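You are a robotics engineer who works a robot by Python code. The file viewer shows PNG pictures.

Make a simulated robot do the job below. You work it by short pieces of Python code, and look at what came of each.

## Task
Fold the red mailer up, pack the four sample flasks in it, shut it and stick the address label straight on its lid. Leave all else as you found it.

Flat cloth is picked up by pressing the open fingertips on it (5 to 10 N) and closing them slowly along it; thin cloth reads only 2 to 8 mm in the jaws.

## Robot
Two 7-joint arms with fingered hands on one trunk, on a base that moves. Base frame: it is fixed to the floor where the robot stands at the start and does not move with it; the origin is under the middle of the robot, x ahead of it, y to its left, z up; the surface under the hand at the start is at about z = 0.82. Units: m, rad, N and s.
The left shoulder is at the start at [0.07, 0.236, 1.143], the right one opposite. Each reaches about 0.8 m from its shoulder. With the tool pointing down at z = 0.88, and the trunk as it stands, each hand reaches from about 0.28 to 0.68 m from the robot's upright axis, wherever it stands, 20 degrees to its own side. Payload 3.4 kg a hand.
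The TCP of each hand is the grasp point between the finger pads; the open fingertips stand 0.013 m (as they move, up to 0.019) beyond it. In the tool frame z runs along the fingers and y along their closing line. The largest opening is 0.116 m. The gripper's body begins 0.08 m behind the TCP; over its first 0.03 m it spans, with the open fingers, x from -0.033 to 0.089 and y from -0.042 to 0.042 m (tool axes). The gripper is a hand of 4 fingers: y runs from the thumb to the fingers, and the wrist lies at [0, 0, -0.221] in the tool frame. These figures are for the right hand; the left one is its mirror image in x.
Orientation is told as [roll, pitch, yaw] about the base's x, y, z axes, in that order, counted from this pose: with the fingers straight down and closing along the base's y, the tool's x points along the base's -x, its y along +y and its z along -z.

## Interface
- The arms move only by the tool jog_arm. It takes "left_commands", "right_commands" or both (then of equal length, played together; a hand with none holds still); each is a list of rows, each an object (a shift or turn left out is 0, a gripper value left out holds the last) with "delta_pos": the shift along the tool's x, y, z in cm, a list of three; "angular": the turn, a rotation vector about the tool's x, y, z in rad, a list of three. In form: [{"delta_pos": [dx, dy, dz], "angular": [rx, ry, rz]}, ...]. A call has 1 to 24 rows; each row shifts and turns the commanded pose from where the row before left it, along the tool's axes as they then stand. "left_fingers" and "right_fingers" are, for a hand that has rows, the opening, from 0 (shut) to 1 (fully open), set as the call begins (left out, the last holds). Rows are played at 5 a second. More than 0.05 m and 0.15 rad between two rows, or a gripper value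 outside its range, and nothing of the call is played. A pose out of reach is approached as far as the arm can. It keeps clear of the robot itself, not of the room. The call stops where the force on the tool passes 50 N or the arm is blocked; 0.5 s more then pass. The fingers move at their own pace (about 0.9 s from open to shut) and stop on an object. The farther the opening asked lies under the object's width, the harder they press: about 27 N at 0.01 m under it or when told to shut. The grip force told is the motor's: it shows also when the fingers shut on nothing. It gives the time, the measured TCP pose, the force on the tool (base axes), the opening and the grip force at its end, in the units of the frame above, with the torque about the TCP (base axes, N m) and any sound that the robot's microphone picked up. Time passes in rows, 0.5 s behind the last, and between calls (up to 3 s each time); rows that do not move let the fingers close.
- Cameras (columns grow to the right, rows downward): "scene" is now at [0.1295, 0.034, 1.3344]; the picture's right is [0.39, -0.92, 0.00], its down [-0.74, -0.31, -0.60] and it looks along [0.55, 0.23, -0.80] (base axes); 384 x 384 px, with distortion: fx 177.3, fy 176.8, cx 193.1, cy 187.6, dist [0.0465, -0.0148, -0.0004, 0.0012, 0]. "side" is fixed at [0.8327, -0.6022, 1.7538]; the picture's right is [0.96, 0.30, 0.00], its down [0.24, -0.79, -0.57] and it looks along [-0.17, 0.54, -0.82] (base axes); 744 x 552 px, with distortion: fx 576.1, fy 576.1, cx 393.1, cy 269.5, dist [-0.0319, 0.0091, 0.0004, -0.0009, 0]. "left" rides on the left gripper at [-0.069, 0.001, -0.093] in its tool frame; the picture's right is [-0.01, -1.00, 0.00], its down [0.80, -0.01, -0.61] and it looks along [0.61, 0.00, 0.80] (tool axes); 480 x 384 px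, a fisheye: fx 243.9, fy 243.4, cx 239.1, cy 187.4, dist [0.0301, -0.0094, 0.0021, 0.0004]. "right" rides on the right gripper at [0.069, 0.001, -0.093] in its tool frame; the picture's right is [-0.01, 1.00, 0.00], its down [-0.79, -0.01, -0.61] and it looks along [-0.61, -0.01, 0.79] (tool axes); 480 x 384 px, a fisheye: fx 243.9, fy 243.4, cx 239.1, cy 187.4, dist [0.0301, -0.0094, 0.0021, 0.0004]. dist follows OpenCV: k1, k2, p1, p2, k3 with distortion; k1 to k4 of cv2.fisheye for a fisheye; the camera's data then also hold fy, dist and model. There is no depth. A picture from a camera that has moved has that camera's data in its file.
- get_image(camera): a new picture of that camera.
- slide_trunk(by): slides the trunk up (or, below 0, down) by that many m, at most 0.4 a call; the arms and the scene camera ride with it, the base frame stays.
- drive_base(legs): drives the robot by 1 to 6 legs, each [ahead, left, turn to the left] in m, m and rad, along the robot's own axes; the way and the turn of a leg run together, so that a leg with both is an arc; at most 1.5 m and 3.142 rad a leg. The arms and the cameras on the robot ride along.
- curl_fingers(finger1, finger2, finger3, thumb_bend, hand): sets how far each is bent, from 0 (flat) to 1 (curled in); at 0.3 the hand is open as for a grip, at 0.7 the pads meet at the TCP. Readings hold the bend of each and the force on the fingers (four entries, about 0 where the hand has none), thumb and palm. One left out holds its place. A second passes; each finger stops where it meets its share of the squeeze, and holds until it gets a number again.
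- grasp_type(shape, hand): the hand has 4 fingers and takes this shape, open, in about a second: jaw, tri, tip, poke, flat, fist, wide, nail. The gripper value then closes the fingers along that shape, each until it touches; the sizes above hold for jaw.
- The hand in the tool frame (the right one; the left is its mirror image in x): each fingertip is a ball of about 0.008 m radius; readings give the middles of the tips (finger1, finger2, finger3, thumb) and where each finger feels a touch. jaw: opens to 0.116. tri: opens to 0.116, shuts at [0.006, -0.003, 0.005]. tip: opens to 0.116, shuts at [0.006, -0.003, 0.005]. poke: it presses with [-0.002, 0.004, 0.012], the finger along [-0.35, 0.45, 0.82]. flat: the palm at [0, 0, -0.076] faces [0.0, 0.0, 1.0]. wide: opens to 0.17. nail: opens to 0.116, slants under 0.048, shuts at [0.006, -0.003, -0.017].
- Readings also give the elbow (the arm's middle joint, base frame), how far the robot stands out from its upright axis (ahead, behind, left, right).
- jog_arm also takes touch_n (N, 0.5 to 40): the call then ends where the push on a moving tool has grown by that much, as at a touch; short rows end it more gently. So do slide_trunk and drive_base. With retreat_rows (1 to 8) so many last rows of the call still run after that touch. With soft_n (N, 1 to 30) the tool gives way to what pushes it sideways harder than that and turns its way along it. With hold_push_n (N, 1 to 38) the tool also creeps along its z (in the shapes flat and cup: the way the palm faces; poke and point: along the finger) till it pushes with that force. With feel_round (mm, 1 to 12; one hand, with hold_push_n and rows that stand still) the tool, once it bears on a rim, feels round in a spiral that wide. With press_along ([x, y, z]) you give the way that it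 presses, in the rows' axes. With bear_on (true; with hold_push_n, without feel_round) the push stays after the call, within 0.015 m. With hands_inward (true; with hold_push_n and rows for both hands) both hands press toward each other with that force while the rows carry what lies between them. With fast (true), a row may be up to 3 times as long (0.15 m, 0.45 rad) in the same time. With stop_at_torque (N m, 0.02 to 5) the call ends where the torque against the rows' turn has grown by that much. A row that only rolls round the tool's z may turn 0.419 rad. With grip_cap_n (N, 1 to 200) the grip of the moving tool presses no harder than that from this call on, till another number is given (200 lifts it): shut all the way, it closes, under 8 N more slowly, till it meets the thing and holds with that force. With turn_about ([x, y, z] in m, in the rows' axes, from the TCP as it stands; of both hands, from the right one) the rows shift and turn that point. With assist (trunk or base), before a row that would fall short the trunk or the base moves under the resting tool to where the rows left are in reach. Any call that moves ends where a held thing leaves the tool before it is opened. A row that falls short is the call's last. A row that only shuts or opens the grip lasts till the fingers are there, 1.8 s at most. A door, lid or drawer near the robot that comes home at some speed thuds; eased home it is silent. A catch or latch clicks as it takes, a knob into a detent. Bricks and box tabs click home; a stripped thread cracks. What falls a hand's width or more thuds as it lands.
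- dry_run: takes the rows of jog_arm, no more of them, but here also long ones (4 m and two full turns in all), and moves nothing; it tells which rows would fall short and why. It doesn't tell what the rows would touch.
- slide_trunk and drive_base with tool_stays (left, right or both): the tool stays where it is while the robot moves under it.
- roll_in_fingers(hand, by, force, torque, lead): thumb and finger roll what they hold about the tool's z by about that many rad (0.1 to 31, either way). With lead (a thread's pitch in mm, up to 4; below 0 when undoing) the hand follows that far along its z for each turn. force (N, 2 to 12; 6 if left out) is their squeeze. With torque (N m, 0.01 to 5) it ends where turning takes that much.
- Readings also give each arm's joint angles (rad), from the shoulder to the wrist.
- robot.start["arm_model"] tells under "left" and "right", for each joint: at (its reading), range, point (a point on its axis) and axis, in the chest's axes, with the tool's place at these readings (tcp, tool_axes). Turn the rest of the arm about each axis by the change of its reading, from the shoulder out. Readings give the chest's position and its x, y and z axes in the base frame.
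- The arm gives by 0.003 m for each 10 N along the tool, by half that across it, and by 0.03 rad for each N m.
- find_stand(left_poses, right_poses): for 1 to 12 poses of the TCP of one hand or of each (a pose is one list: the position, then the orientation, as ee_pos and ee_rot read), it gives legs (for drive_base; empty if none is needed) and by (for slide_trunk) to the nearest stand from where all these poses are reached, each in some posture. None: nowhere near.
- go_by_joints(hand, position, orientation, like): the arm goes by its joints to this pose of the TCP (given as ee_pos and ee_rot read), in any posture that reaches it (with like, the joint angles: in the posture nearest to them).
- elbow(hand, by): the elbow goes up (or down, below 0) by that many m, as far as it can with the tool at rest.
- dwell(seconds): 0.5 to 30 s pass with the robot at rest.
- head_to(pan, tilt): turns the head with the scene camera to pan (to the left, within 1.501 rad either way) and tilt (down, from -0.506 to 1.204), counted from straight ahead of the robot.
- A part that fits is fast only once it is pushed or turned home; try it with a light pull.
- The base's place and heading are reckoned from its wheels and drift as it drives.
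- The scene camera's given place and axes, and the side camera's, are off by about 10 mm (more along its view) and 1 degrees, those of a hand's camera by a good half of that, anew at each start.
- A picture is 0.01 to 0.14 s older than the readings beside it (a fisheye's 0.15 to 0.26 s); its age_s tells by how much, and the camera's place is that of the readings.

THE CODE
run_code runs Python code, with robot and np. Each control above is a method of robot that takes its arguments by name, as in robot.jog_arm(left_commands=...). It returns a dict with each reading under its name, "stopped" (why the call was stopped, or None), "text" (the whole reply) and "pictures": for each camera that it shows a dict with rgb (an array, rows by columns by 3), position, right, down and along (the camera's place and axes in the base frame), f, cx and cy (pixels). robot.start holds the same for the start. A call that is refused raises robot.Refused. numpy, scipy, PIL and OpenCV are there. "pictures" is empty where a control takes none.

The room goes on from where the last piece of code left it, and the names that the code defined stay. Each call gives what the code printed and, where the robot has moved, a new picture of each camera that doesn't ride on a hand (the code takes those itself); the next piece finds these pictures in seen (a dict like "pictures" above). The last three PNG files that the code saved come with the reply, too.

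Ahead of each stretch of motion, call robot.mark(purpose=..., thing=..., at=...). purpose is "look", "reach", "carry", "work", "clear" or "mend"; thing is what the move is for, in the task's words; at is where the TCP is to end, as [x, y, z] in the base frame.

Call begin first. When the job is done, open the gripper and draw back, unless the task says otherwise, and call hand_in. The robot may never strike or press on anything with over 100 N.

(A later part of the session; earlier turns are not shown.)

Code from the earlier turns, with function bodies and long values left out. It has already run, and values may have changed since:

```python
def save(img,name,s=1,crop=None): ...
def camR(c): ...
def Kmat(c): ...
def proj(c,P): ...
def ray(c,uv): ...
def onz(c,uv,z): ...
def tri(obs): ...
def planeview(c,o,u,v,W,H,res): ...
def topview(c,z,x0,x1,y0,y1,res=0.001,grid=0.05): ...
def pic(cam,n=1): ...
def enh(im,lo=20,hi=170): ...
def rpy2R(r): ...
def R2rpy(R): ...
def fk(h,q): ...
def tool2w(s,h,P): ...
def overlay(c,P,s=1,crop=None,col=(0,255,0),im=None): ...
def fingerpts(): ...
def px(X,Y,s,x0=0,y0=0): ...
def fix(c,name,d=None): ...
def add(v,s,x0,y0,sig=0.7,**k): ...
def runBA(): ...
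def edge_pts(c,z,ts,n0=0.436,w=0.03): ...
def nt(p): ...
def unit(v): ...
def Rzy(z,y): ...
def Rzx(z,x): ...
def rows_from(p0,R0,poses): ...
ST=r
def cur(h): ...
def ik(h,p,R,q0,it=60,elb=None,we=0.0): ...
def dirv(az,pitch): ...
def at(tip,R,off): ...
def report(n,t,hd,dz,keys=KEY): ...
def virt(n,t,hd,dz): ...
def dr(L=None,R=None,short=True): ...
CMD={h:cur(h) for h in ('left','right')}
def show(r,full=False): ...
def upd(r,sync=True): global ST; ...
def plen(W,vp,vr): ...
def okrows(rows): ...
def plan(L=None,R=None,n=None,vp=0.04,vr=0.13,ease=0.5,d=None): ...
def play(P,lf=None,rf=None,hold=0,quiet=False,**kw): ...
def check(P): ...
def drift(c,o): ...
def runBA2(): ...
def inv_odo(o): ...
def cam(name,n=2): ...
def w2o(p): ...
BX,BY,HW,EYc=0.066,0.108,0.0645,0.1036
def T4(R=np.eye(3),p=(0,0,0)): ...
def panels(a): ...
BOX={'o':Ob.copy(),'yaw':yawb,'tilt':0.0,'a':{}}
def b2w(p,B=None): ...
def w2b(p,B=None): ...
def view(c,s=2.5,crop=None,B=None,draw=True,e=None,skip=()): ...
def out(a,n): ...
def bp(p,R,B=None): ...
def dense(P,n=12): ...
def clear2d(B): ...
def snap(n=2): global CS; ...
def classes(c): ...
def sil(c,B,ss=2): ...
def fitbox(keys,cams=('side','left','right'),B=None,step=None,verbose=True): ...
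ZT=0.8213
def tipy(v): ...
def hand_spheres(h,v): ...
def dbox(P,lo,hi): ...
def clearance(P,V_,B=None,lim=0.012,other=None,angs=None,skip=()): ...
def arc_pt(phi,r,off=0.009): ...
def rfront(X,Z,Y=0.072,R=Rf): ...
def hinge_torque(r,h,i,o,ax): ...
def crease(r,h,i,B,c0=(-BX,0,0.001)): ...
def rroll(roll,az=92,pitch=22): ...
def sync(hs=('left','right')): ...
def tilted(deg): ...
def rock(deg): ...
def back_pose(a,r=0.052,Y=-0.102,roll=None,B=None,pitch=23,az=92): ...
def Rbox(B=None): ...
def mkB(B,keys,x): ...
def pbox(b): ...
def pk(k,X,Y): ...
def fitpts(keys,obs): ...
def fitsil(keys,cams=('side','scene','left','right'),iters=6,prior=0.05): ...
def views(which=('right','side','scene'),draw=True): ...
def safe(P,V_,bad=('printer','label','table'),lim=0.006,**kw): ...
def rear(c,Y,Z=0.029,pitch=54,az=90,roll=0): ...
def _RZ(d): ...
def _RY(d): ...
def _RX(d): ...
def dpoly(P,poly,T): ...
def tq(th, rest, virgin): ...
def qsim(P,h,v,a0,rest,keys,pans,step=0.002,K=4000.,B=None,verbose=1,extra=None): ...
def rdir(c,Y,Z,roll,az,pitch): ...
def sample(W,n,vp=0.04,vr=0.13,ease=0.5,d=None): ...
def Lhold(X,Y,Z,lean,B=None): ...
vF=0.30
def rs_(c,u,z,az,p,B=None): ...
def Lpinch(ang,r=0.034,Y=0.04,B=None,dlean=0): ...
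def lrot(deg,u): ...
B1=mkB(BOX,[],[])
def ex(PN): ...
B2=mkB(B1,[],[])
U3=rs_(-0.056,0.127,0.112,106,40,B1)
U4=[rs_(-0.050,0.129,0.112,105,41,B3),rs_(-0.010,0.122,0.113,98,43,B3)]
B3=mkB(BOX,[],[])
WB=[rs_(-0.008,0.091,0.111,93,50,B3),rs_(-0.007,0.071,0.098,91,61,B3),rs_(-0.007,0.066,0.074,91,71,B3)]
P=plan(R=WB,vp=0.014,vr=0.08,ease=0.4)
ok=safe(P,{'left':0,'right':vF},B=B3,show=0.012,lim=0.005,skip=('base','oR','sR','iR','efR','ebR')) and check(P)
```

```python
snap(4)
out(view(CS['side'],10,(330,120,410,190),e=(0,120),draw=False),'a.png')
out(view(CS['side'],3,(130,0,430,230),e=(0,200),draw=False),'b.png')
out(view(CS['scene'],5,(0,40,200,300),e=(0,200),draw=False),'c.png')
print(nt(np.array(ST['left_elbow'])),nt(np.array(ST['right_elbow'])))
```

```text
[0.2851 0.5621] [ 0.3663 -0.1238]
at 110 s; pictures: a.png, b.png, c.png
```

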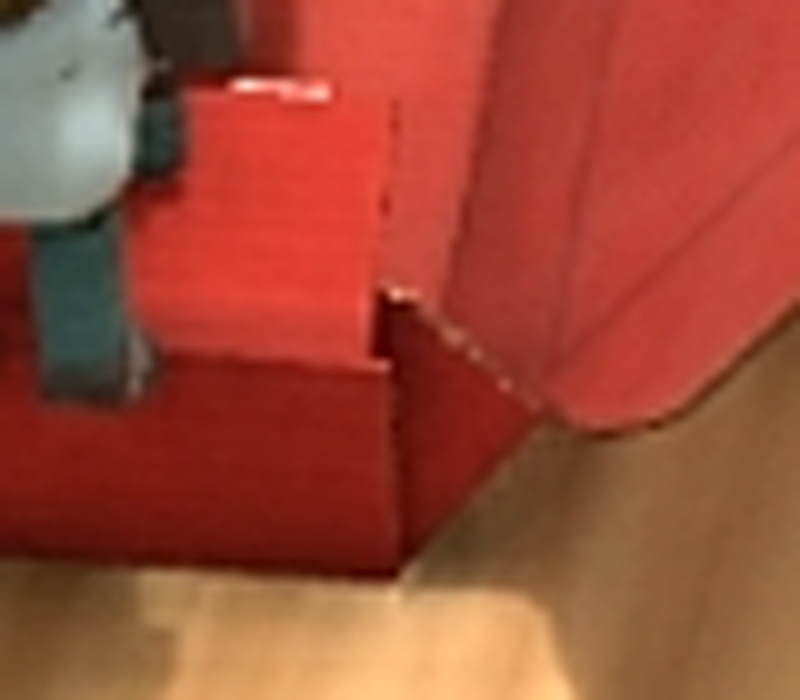

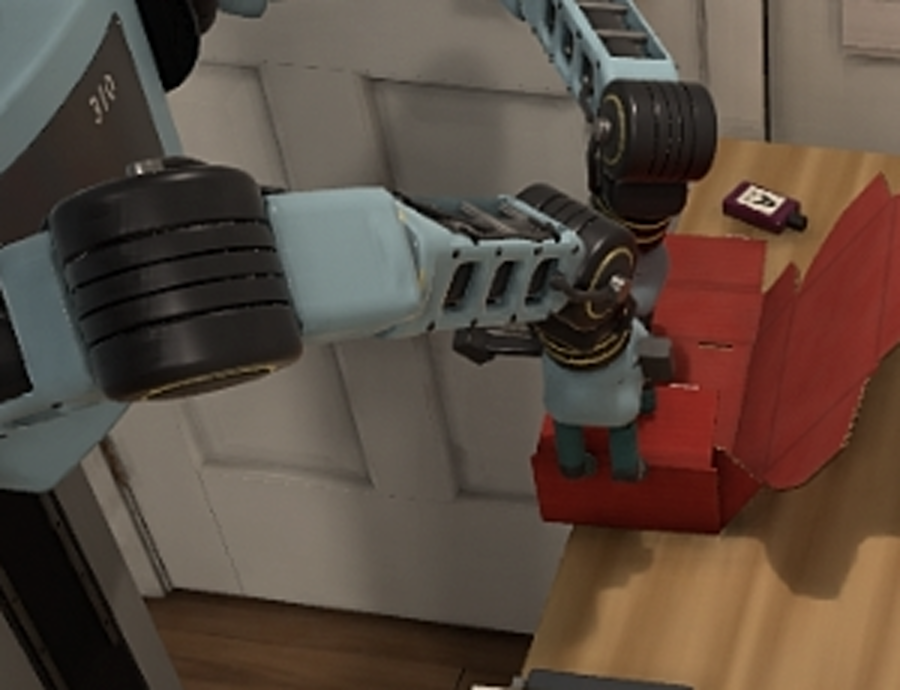

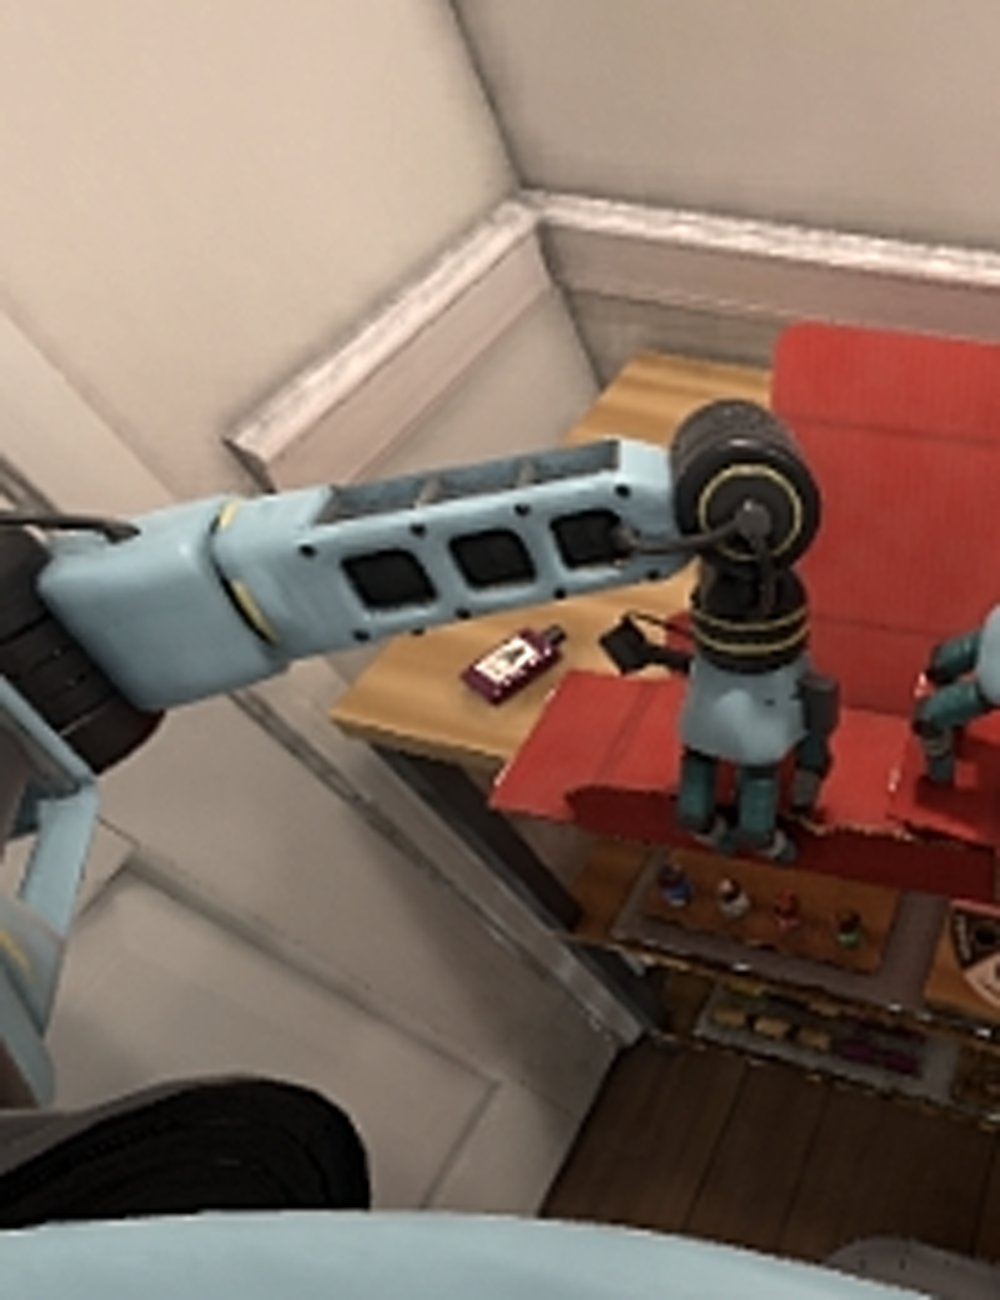

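```python
BOX['a'].update(oR=92,sR=40,iR=84,ebR=110,f=91)
def Ldust(b,Y,s,al=22,p=40,back=0,dn=0,B=None,lid=-3):
    br,lr=np.radians([b,b+lid]); es=np.array([np.cos(lr),0,np.sin(lr)]); en=np.array([-np.sin(lr),0,np.cos(lr)]); a,pp=np.radians([al,p])
    z=np.cos(pp)*(-np.cos(a)*np.array([0,1,0])-np.sin(a)*en)-np.sin(pp)*es
    tip=np.array([BX+HW*np.cos(br),Y,0.001+HW*np.sin(br)])+(s-HW)*es+dn*en
    return bp(*at(tip-back*z,Rzy(z,en),[0,0,0.005]),B)
sync(); pl,Rl=CMD['left']; pr,Rr=CMD['right']
WL=[(pl+[0,0,0.012]-0.030*Rl[:,2],Rl),Ldust(58,0.125,0.125,al=14,p=62,back=0.03,dn=0.085),Ldust(58,0.135,0.140,al=18,p=42,back=0.062,dn=0.012),Ldust(58,0.128,0.140,al=20,p=40,back=0.02),Ldust(58,0.128,0.140,al=20,p=40)]
P=plan(L=WL,vp=0.03,ease=0.5); n=len(P['left'])
P['right']=[(pr+min(1,(i+1)/3)*(Rbox()@[0,-0.001,0.0])+min(1,(i+1)/3)*np.array([0,0,0.0065]),Rr) for i in range(n)]
print(safe(P,{'left':0.6,'right':vF},show=0.015,skip=('base','oR','sR','iR','efR','ebR'),angs=[dict(f=91 if i<1 else 70) for i in range(n)]),check(P))
for p,R in P['left']: print(nt(p-0.221*R[:,2]).round(3),round((p-0.221*R[:,2])[2],3),end='; ')
```

```text
{'hands': (0.0326, 0, 'lug', 'f+cmid'), 'l f:f+cmid': (0.0113, 1), 'l f:f+ctip': (0.0036, 1), 'l f:f+omid': (0.013, 1), 'l f:f+otip': (0.0063, 1)}
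14 rows: left hand would fall short: row 10, 11 (row 10: joint 6 at its end (1 is at the shoulder); short by 0.007 m and 0.017 rad; another posture of the arm reaches the last pose; with assist the robot looks for a place from which the rows are in reach)
True False
[0.478 0.324] 1.077; [0.484 0.324] 1.097; [0.498 0.34 ] 1.116; [0.518 0.367] 1.136; [0.541 0.403] 1.156; [0.568 0.444] 1.171; [0.594 0.488] 1.18; [0.62  0.529] 1.179; [0.633 0.574] 1.17; [0.643 0.616] 1.156; [0.638 0.637] 1.139; [0.636 0.619] 1.12; [0.631 0.601] 1.103; [0.629 0.589] 1.091;
at 110 s; pictures: scene, side
```

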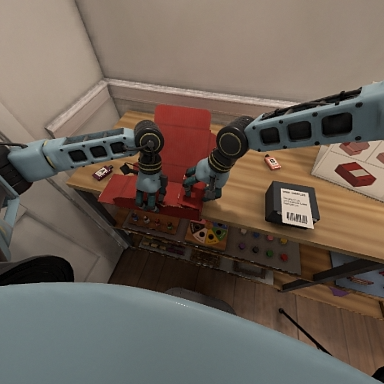

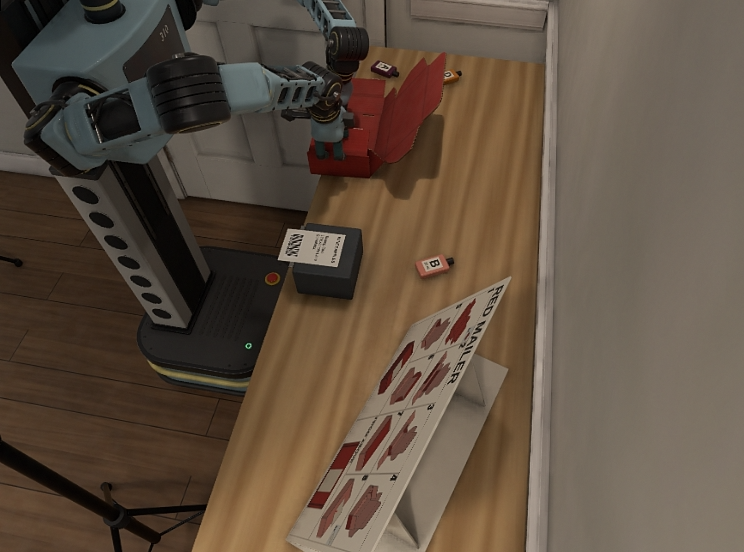

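```python
for al,p,bk in ((28,36,0.045),(30,42,0.042),(26,32,0.048)):
    WL=[(pl+[0,0,0.012]-0.030*Rl[:,2],Rl),Ldust(58,0.122,0.122,al=al,p=58,back=0.02,dn=0.085),Ldust(58,0.134,0.138,al=al+8,p=p,back=bk,dn=0.034),Ldust(58,0.134,0.138,al=al+2,p=p,back=bk*0.55,dn=0.0),Ldust(58,0.130,0.138,al=al-3,p=p)]
    P=plan(L=WL,vp=0.03,ease=0.5); n=len(P['left'])
    Pd=plan(L=WL,n=50)
    print(al,p,bk,safe(Pd,{'left':0.6,'right':vF},show=0.012,skip=('base','oR','sR','iR','efR','ebR','f')),check(P))
    print(max(nt(p_-0.221*R[:,2])[1] for p_,R in P['left']).round(3))
Pf={'left':[WL[-1]]}; safe(Pf,{'left':0.02,'right':vF},show=0.004,skip=('base',))
```

```text
{'l table:f-ctip': (0.0074, 0), 'l table:f-otip': (0.0077, 0), 'hands': (0.0296, 0, 'lug', 'f+cmid')}
15 rows: every row is in reach
28 36 0.045 True True
0.606
{'l table:f-ctip': (0.0069, 0), 'l table:f-otip': (0.0073, 0), 'hands': (0.0295, 0, 'lug', 'f+cmid')}
13 rows: every row is in reach
30 42 0.042 True True
0.588
{'l table:f-ctip': (0.0076, 0), 'l table:f-otip': (0.008, 0), 'hands': (0.0296, 0, 'lug', 'f+cmid')}
15 rows: every row is in reach
26 32 0.048 True True
0.621
{'l dL:f+ctip': (-0.0005, 0), 'l dL:f-cmid': (0.0033, 0), 'l dL:f-ctip': (-0.0002, 0), 'l dL:f+otip': (-0.0005, 0), 'l dL:f-omid': (0.0034, 0), 'l dL:f-otip': (-0.0002, 0), 'hands': (0.1954, 0, 'f+omid', 'f+omid')}
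at 110 s; pictures: scene, side
```

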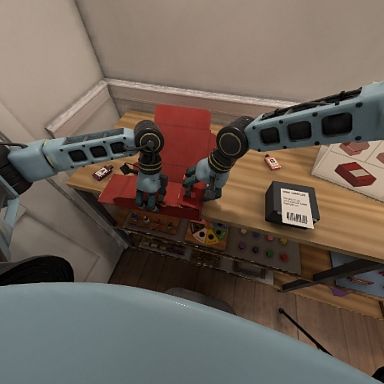

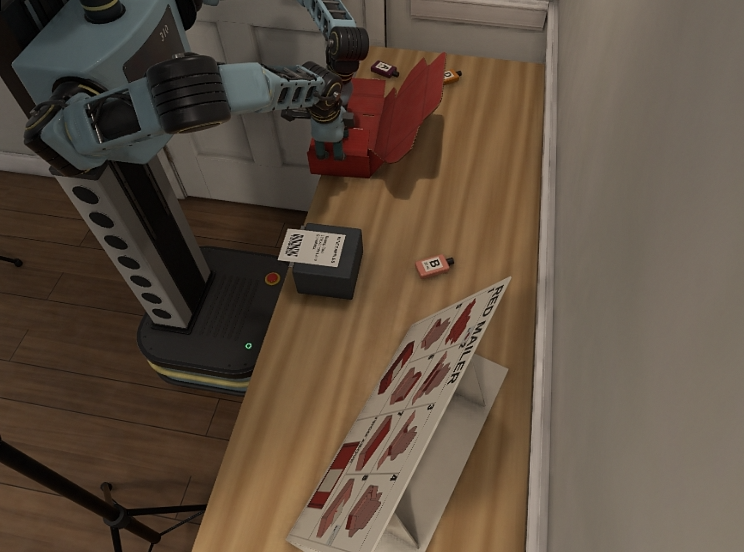

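```python
al,p,bk=28,38,0.040
WL=[(pl+[0,0,0.012]-0.030*Rl[:,2],Rl),Ldust(58,0.122,0.122,al=al,p=56,back=0.02,dn=0.085),Ldust(58,0.134,0.138,al=al+6,p=p,back=bk,dn=0.034),Ldust(58,0.134,0.138,al=al+1,p=p,back=bk*0.5,dn=0.002),Ldust(58,0.130,0.138,al=al-3,p=p)]
P=plan(L=WL,vp=0.03,ease=0.5); n=len(P['left'])
P['right']=[(pr+min(1,(i+1)/3)*(Rbox()@[0,-0.001,0.0])+min(1,(i+1)/3)*np.array([0,0,0.006]),Rr) for i in range(n)]
ok=safe(plan(L=WL,n=50),{'left':0.6,'right':vF},show=0.012,skip=('base','oR','sR','iR','efR','ebR','f')) and check(P)
if ok:
    robot.mark(purpose='reach',thing='lid flap of the red mailer, to stand the back wall upright',at=list(map(float,WL[-1][0])))
    r=play(P,lf=0.6)
    snap(); BOX['a'].update(f=72); fitsil(['x','y','yaw','tilt','z','roll','b','f']); views(('left','side','right'))
    print('right tips in box',[w2b(tool2w(ST,'right',np.array(t))).round(4) for t in ST['right_fingertips']])
```

```text
{'l table:f-ctip': (0.007, 0), 'l table:f-otip': (0.0074, 0), 'hands': (0.0295, 0, 'lug', 'f+cmid')}
13 rows: every row is in reach
STOPPED: stopped in row 9 (right hand): the held thing left the tool; the commanded pose is now the measured one
t: 112.3
left_ee_pos: [0.4491, 0.4585, 0.9877]
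left_ee_rot: [0.406, 0.338, 1.978]
left_wrist_force: [-0.8, -0.4, -0.6]
left_finger_gap: 0.0695
left_grasp_force: 0.2
left_finger forces: [0.0, 0.1, 0.0, 0.1, 0.0, 0.0]
left_joint angles: [1.272, 1.021, -1.042, 1.489, -1.215, 1.906, 0.775]
left_elbow: [0.2097, 0.6087, 1.1109]
right_ee_pos: [0.4357, 0.2501, 0.9022]
right_ee_rot: [0.337, -0.005, 0.189]
right_wrist_force: [1.6, -1.0, 2.5]
right_finger_gap: 0.0361
right_grasp_force: 0.1
right_finger forces: [2.0, 0.1, 0.0, 0.1, 0.0, 0.0]
right_touch: [[0.0193, 0.0273, 0.0135], -, -, -]
right_joint angles: [2.098, 0.115, -2.215, 1.731, 2.265, -0.679, -0.471]
right_elbow: [0.3805, -0.0765, 1.2678]
left joints allow a turn about the tool's z of: [3.665, -2.269]
right joints allow a turn about the tool's z of: [3.84, -2.618]
stopped in row 9 (right hand): the held thing left the tool; the commanded pose is now the measured one
left off plan mm [-94.  -40.7  47. ] deg 26.5
right off plan mm [ 0.3 -1.3  0.3] deg 0.7
box n,t [0.4652 0.2941] dz 0.0010 yaw rel 2.4 tilt 0.4 roll 0.5 {'f': 83.6, 'efL': 0.0, 'efR': 90.0, 'b': 56.8, 'lid': -2.9, 'ebR': 110.0, 'tuck': 0.0, 'oR': 92.0, 'sR': 40.0, 'iR': 84.0}
{'side': 179, 'scene': 164, 'left': 74, 'right': 149} rms 1.39
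right tips in box [array([-0.0259, -0.072 ,  0.0859]), array([ 0.012 , -0.0712,  0.0853]), array([ 0.0136, -0.1192,  0.0686]), array([-0.0244, -0.1201,  0.0692])]
at 112 s; pictures: scene, side, a.png, b.png, c.png
```

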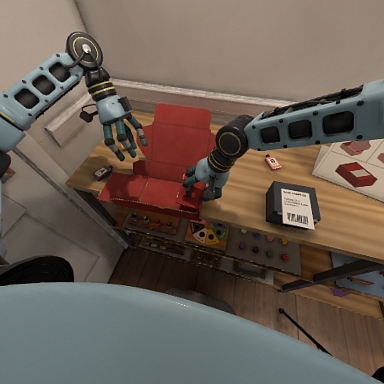

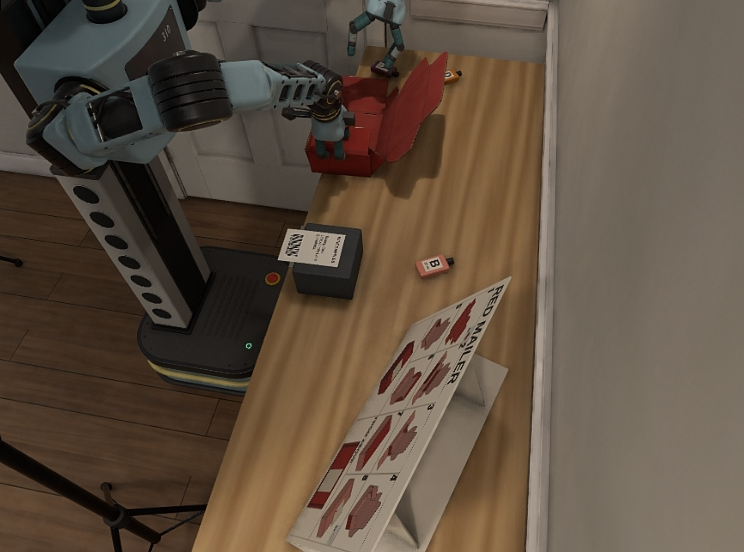

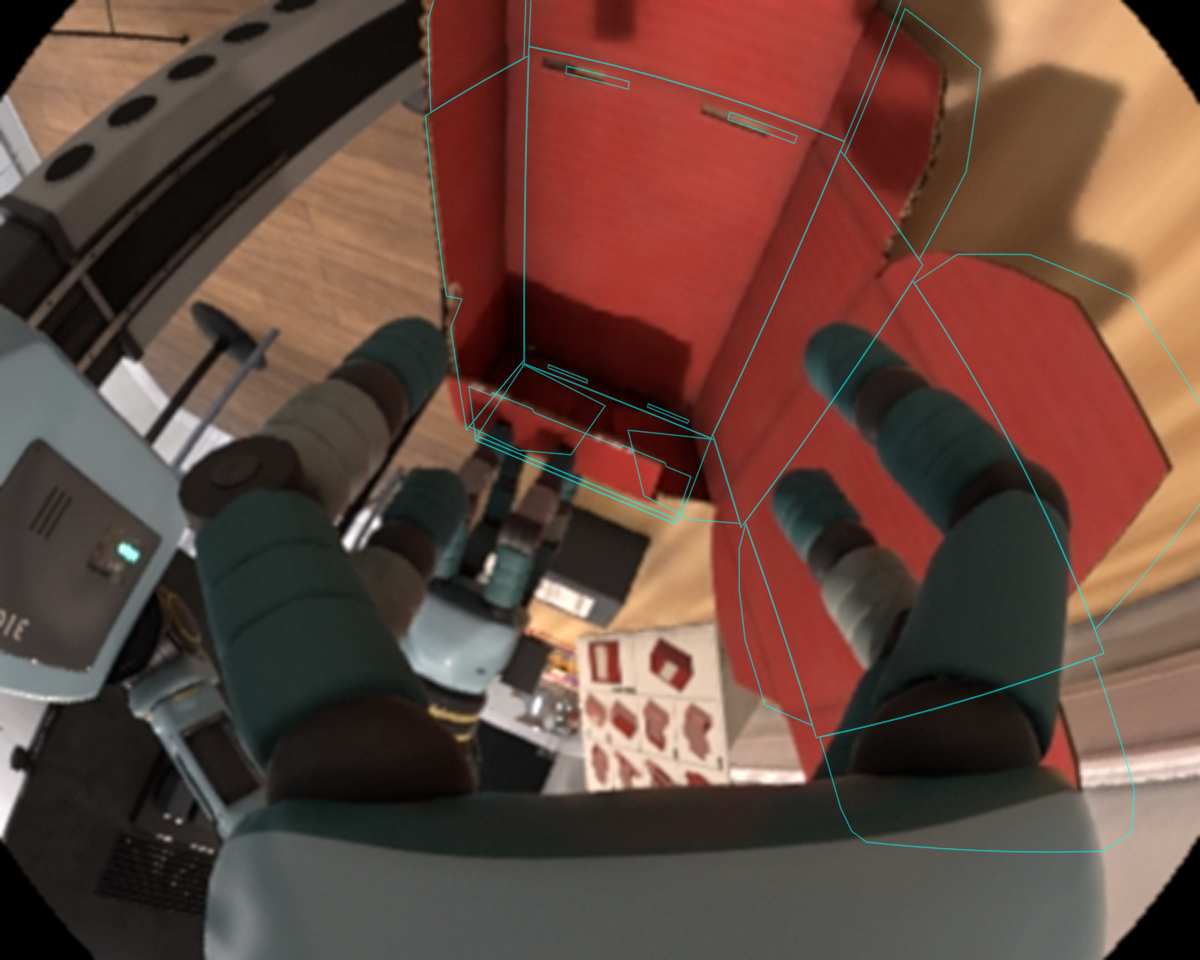

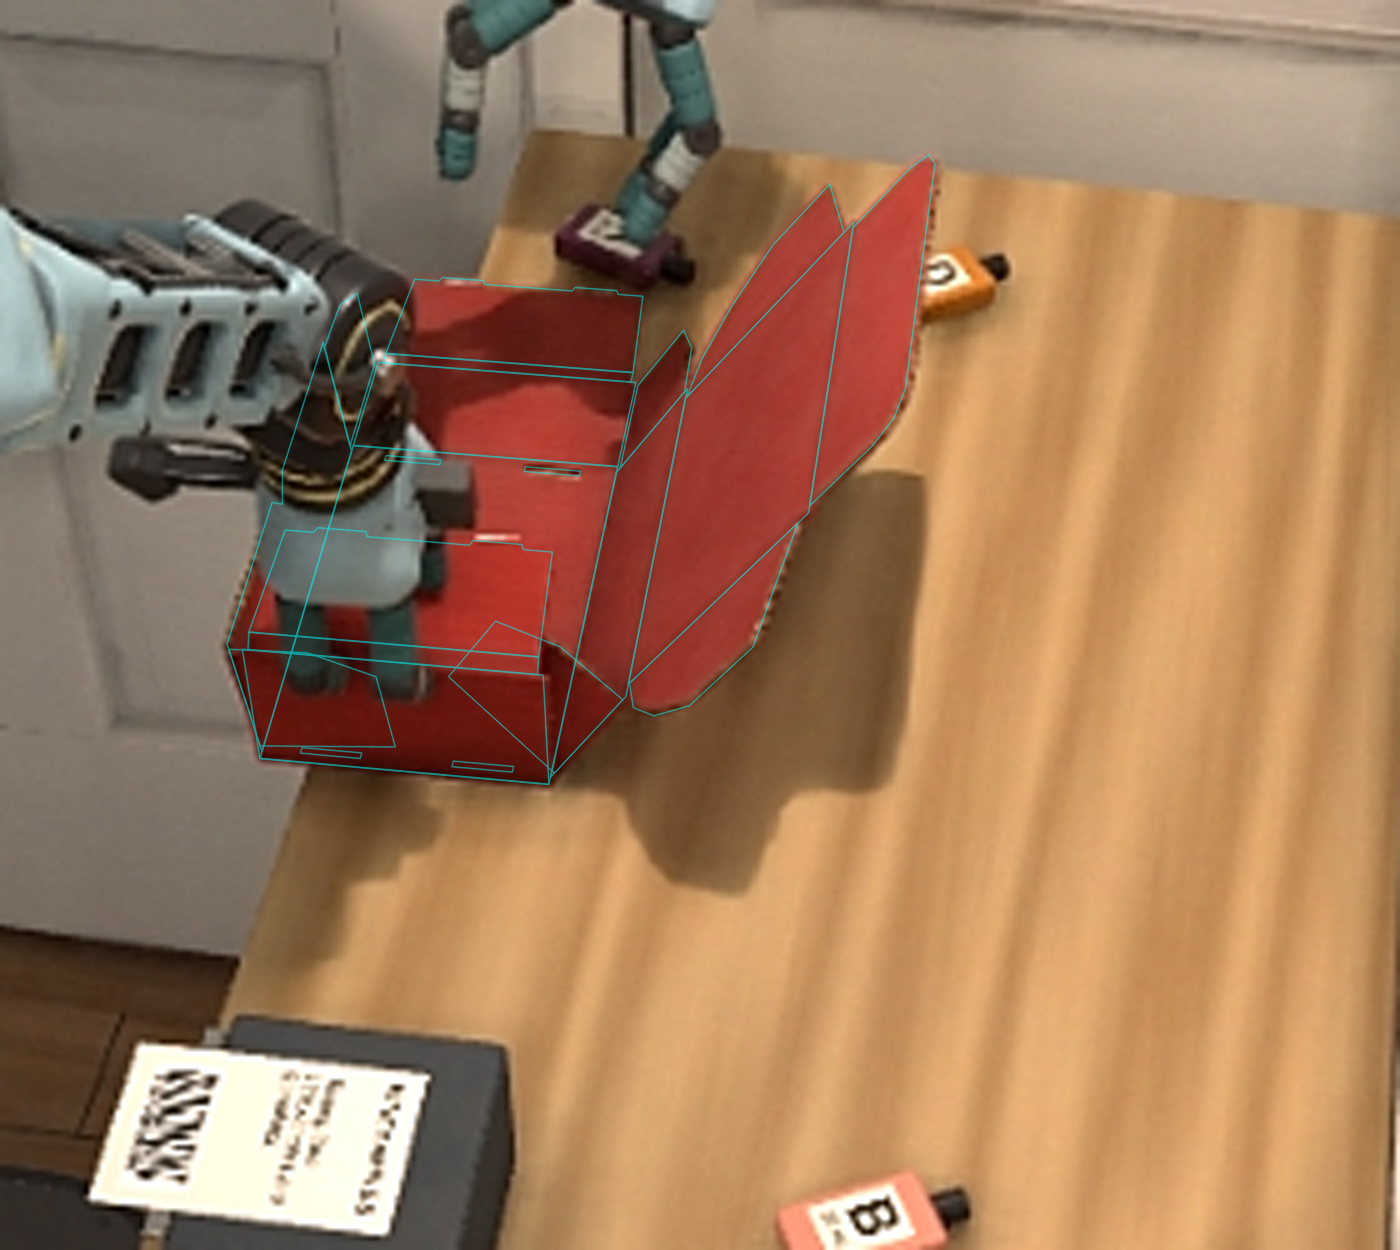

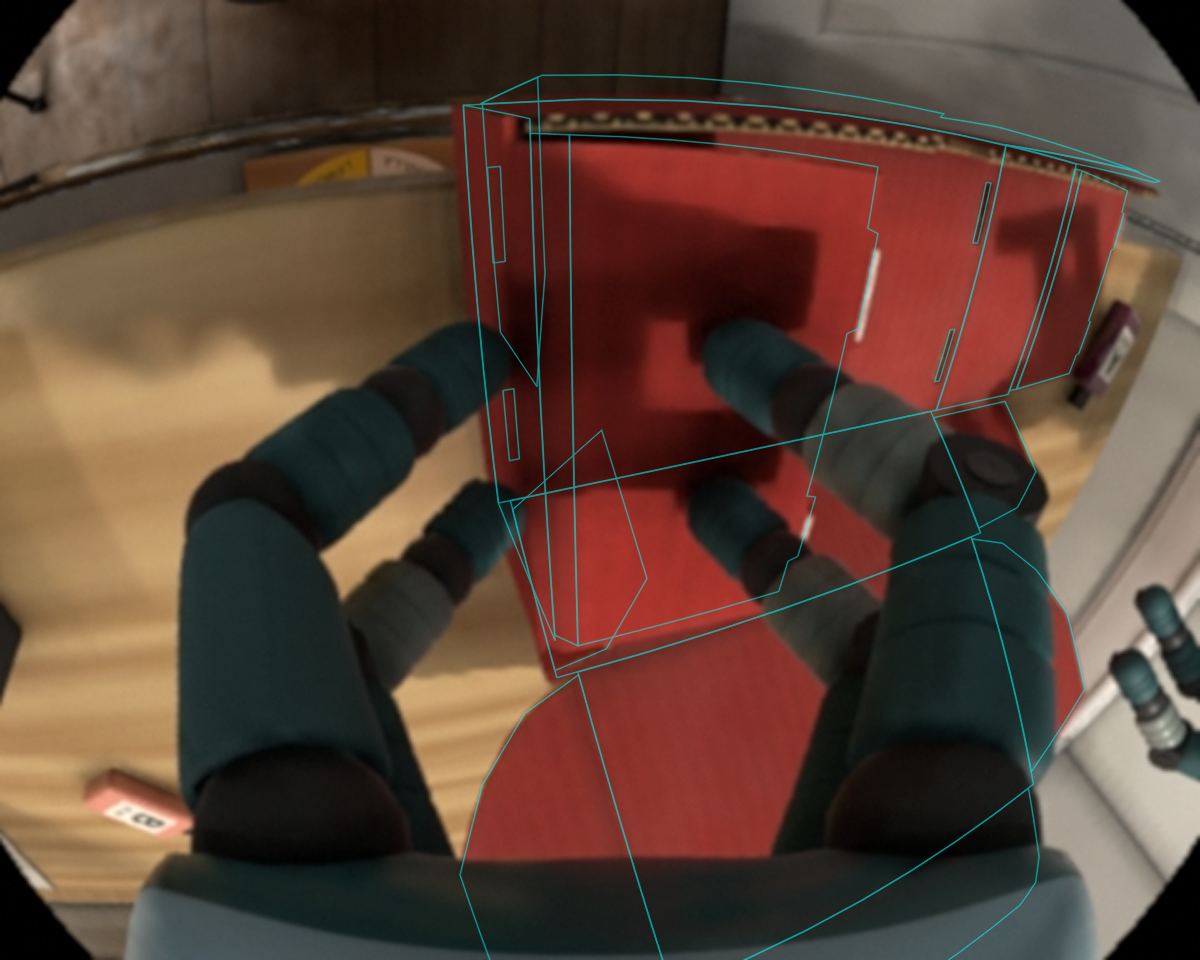

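```python
snap(3); print({k:(c.get('age_s')) for k,c in CS.items()}); BOX['a'].update(f=88); fitsil(['x','y','yaw','tilt','z','roll','b','f']); views(('left','side','right'))
```

```text
{'side': 0.052, 'scene': 0.025, 'left': 0.235, 'right': 0.191}
box n,t [0.4652 0.2941] dz 0.0010 yaw rel 2.5 tilt 0.5 roll 0.6 {'f': 83.4, 'efL': 0.0, 'efR': 90.0, 'b': 56.6, 'lid': -2.9, 'ebR': 110.0, 'tuck': 0.0, 'oR': 92.0, 'sR': 40.0, 'iR': 84.0}
{'side': 179, 'scene': 167, 'left': 79, 'right': 143} rms 1.40
at 112 s; pictures: a.png, b.png, c.png
```

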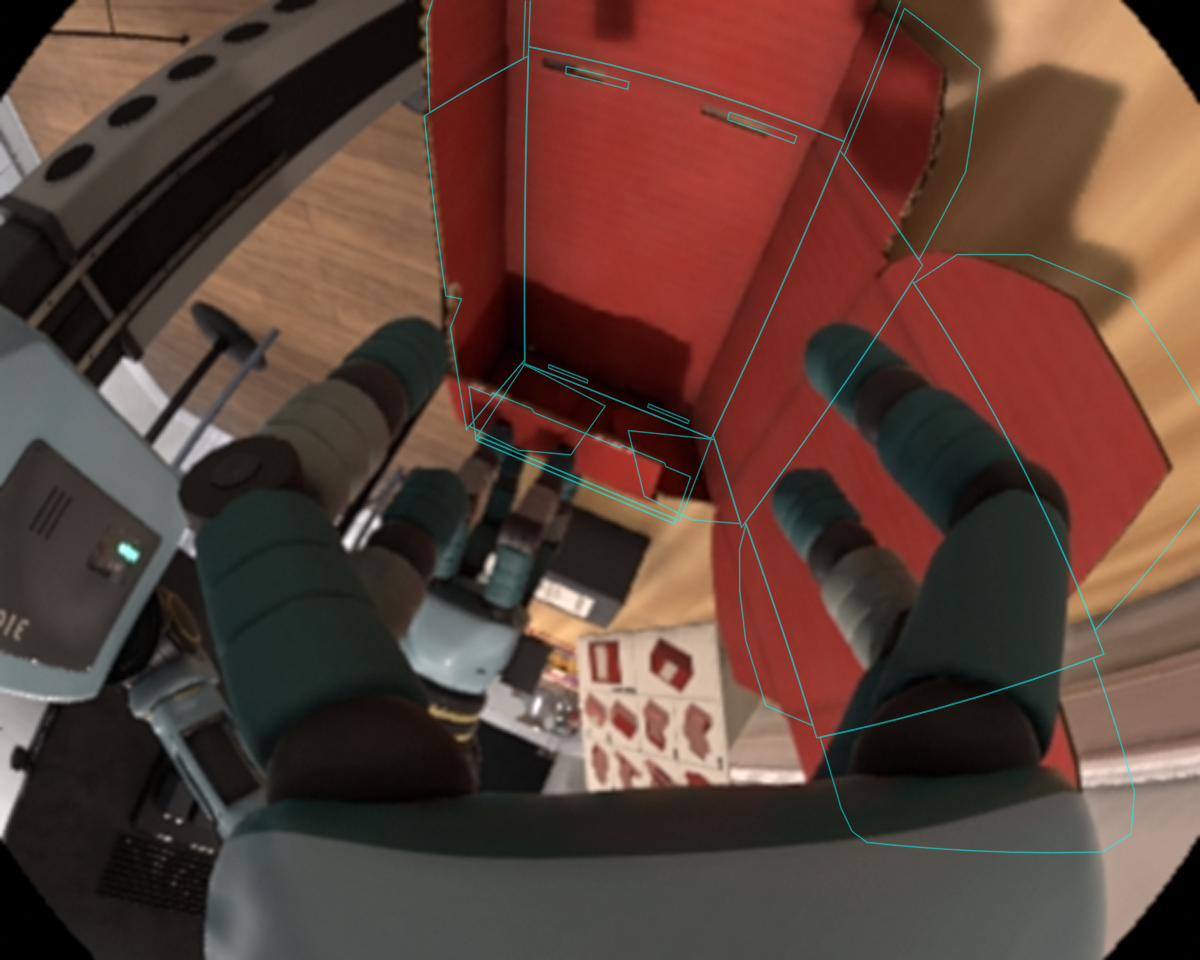

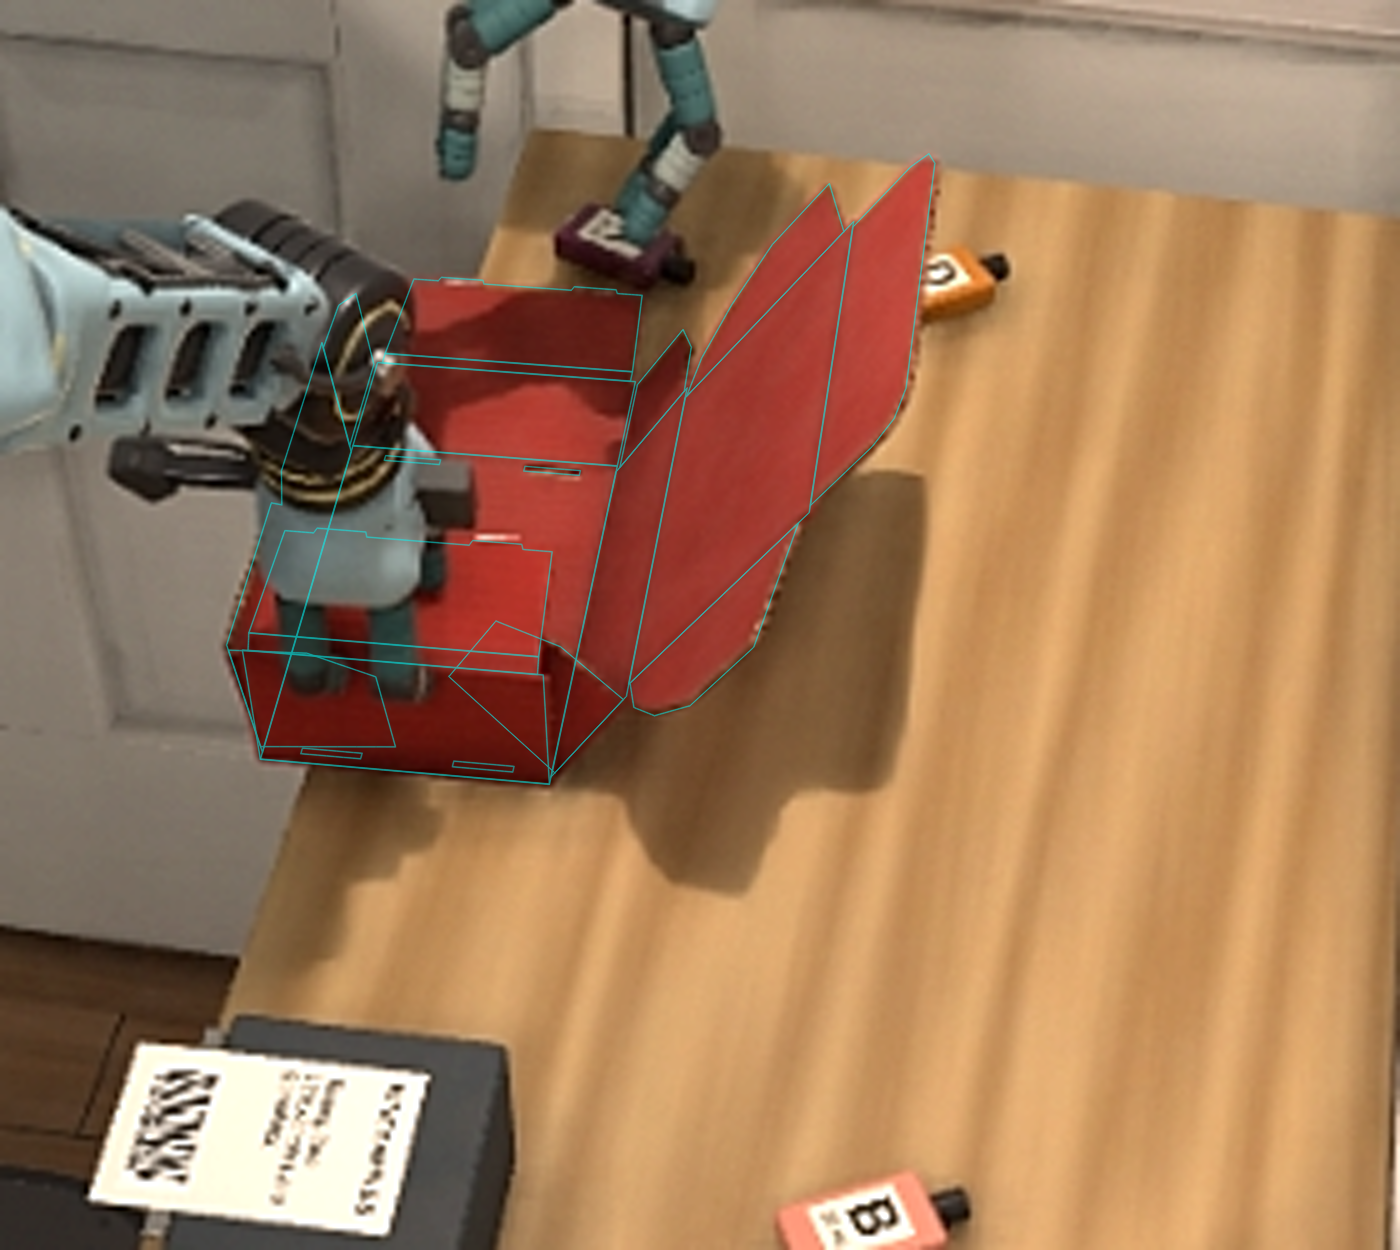

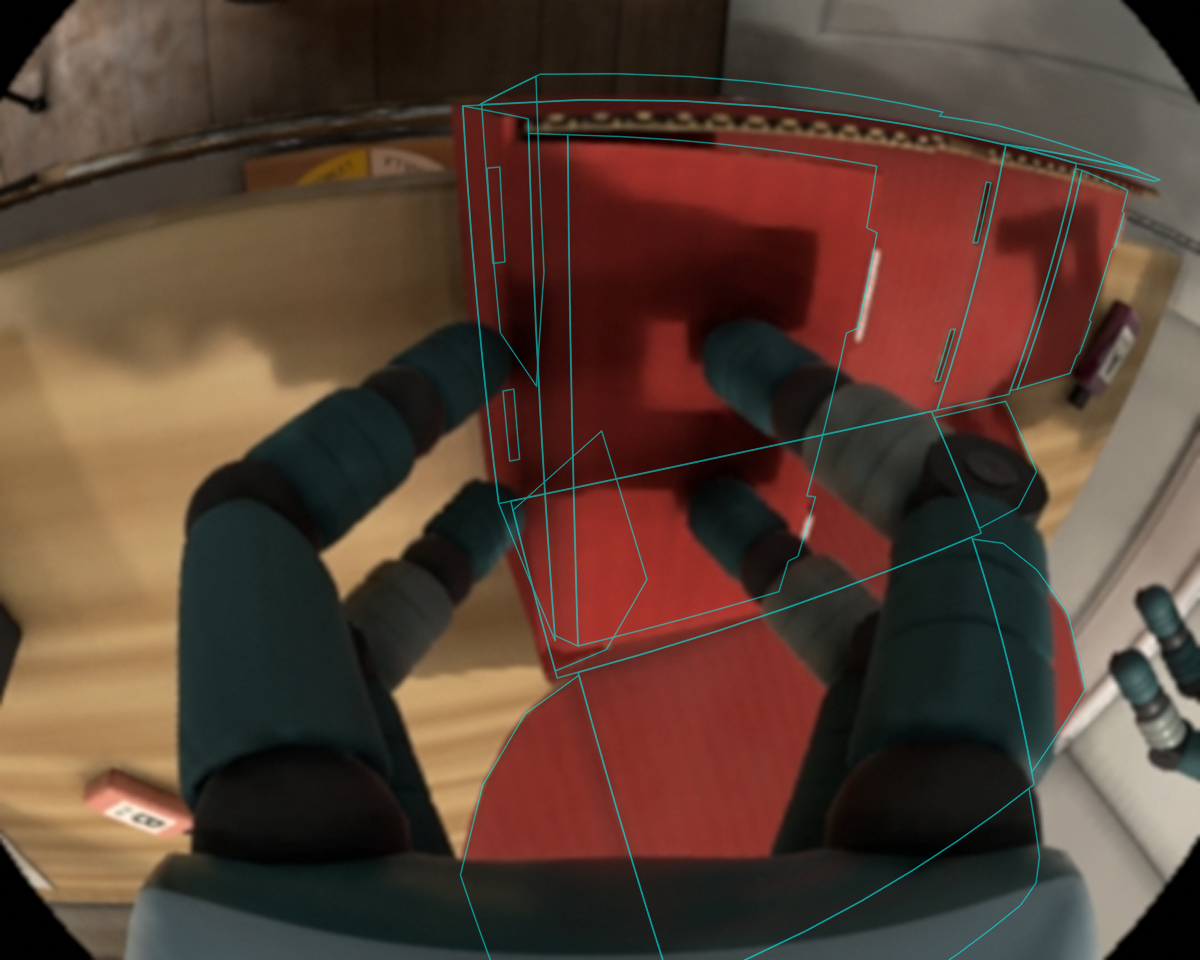

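```python
BOX['a'].update(f=89); fitsil(['x','y','yaw','b'],cams=('side','scene','right'))
sync(); b0=BOX['a']['b']
WL=[Ldust(b0,0.134,0.138,al=al+6,p=p,back=bk,dn=0.034),Ldust(b0,0.134,0.138,al=al+1,p=p,back=bk*0.5,dn=0.002),Ldust(b0,0.130,0.138,al=al-3,p=p)]
P=plan(L=WL,vp=0.03,ease=0.5)
ok=safe(plan(L=WL,n=40),{'left':0.6,'right':vF},show=0.014,skip=('base','oR','sR','iR','efR','ebR','f')) and check(P)
if ok:
    robot.mark(purpose='reach',thing='lid flap of the red mailer, to stand the back wall upright',at=list(map(float,WL[-1][0])))
    r=play(P)
    snap(); fitsil(['x','y','yaw','tilt','z','roll','b','f']); views(('left','side','right'))
    print('right tips in box',[w2b(tool2w(ST,'right',np.array(t))).round(4) for t in ST['right_fingertips']])
```

```text
box n,t [0.465  0.2942] dz 0.0010 yaw rel 2.4 tilt 0.5 roll 0.6 {'f': 89.0, 'efL': 0.0, 'efR': 90.0, 'b': 56.6, 'lid': -2.9, 'ebR': 110.0, 'tuck': 0.0, 'oR': 92.0, 'sR': 40.0, 'iR': 84.0}
{'side': 177, 'scene': 168, 'right': 163} rms 1.52
{'hands': (0.1364, 0, 'f+otip', 'f+omid'), 'l dL:f-otip': (0.013, 28)}
7 rows: every row is in reach
t: 115.1
left_ee_pos: [0.5463, 0.5003, 0.9412]
left_ee_rot: [0.496, 0.647, 2.325]
left_wrist_force: [1.1, -0.5, 0.1]
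left_finger_gap: 0.0695
left_grasp_force: 0.1
left_finger forces: [0.0, 0.1, 0.0, 0.0, 0.0, 0.1]
left_joint angles: [1.204, 0.834, -0.984, 0.88, -1.162, 1.723, 0.513]
left_elbow: [0.2441, 0.58, 1.0875]
right_ee_pos: [0.4349, 0.2508, 0.9028]
right_ee_rot: [0.337, -0.003, 0.189]
right_wrist_force: [0.2, -0.2, 3.6]
right_finger_gap: 0.0354
right_grasp_force: 0.0
right_finger forces: [0.1, 2.8, 0.0, 0.0, 0.0, 0.0]
right_touch: [-, [-0.0179, 0.0279, 0.0145], -, -]
right_joint angles: [2.098, 0.113, -2.213, 1.731, 2.265, -0.681, -0.473]
right_elbow: [0.3805, -0.0765, 1.2678]
left joints allow a turn about the tool's z of: [3.491, -2.443]
left off plan mm [-1.  -1.7 -1.3] deg 0.5
box n,t [0.4646 0.2936] dz 0.0029 yaw rel 2.5 tilt -0.4 roll 0.1 {'f': 84.0, 'efL': 0.0, 'efR': 90.0, 'b': 57.3, 'lid': -2.9, 'ebR': 110.0, 'tuck': 0.0, 'oR': 92.0, 'sR': 40.0, 'iR': 84.0}
{'side': 207, 'scene': 176, 'left': 120, 'right': 199} rms 1.16
right tips in box [array([-0.0273, -0.0717,  0.0827]), array([ 0.0113, -0.0702,  0.0829]), array([ 0.0127, -0.1182,  0.0667]), array([-0.0256, -0.1193,  0.0667])]
at 115 s; pictures: scene, side, a.png, b.png, c.png
```

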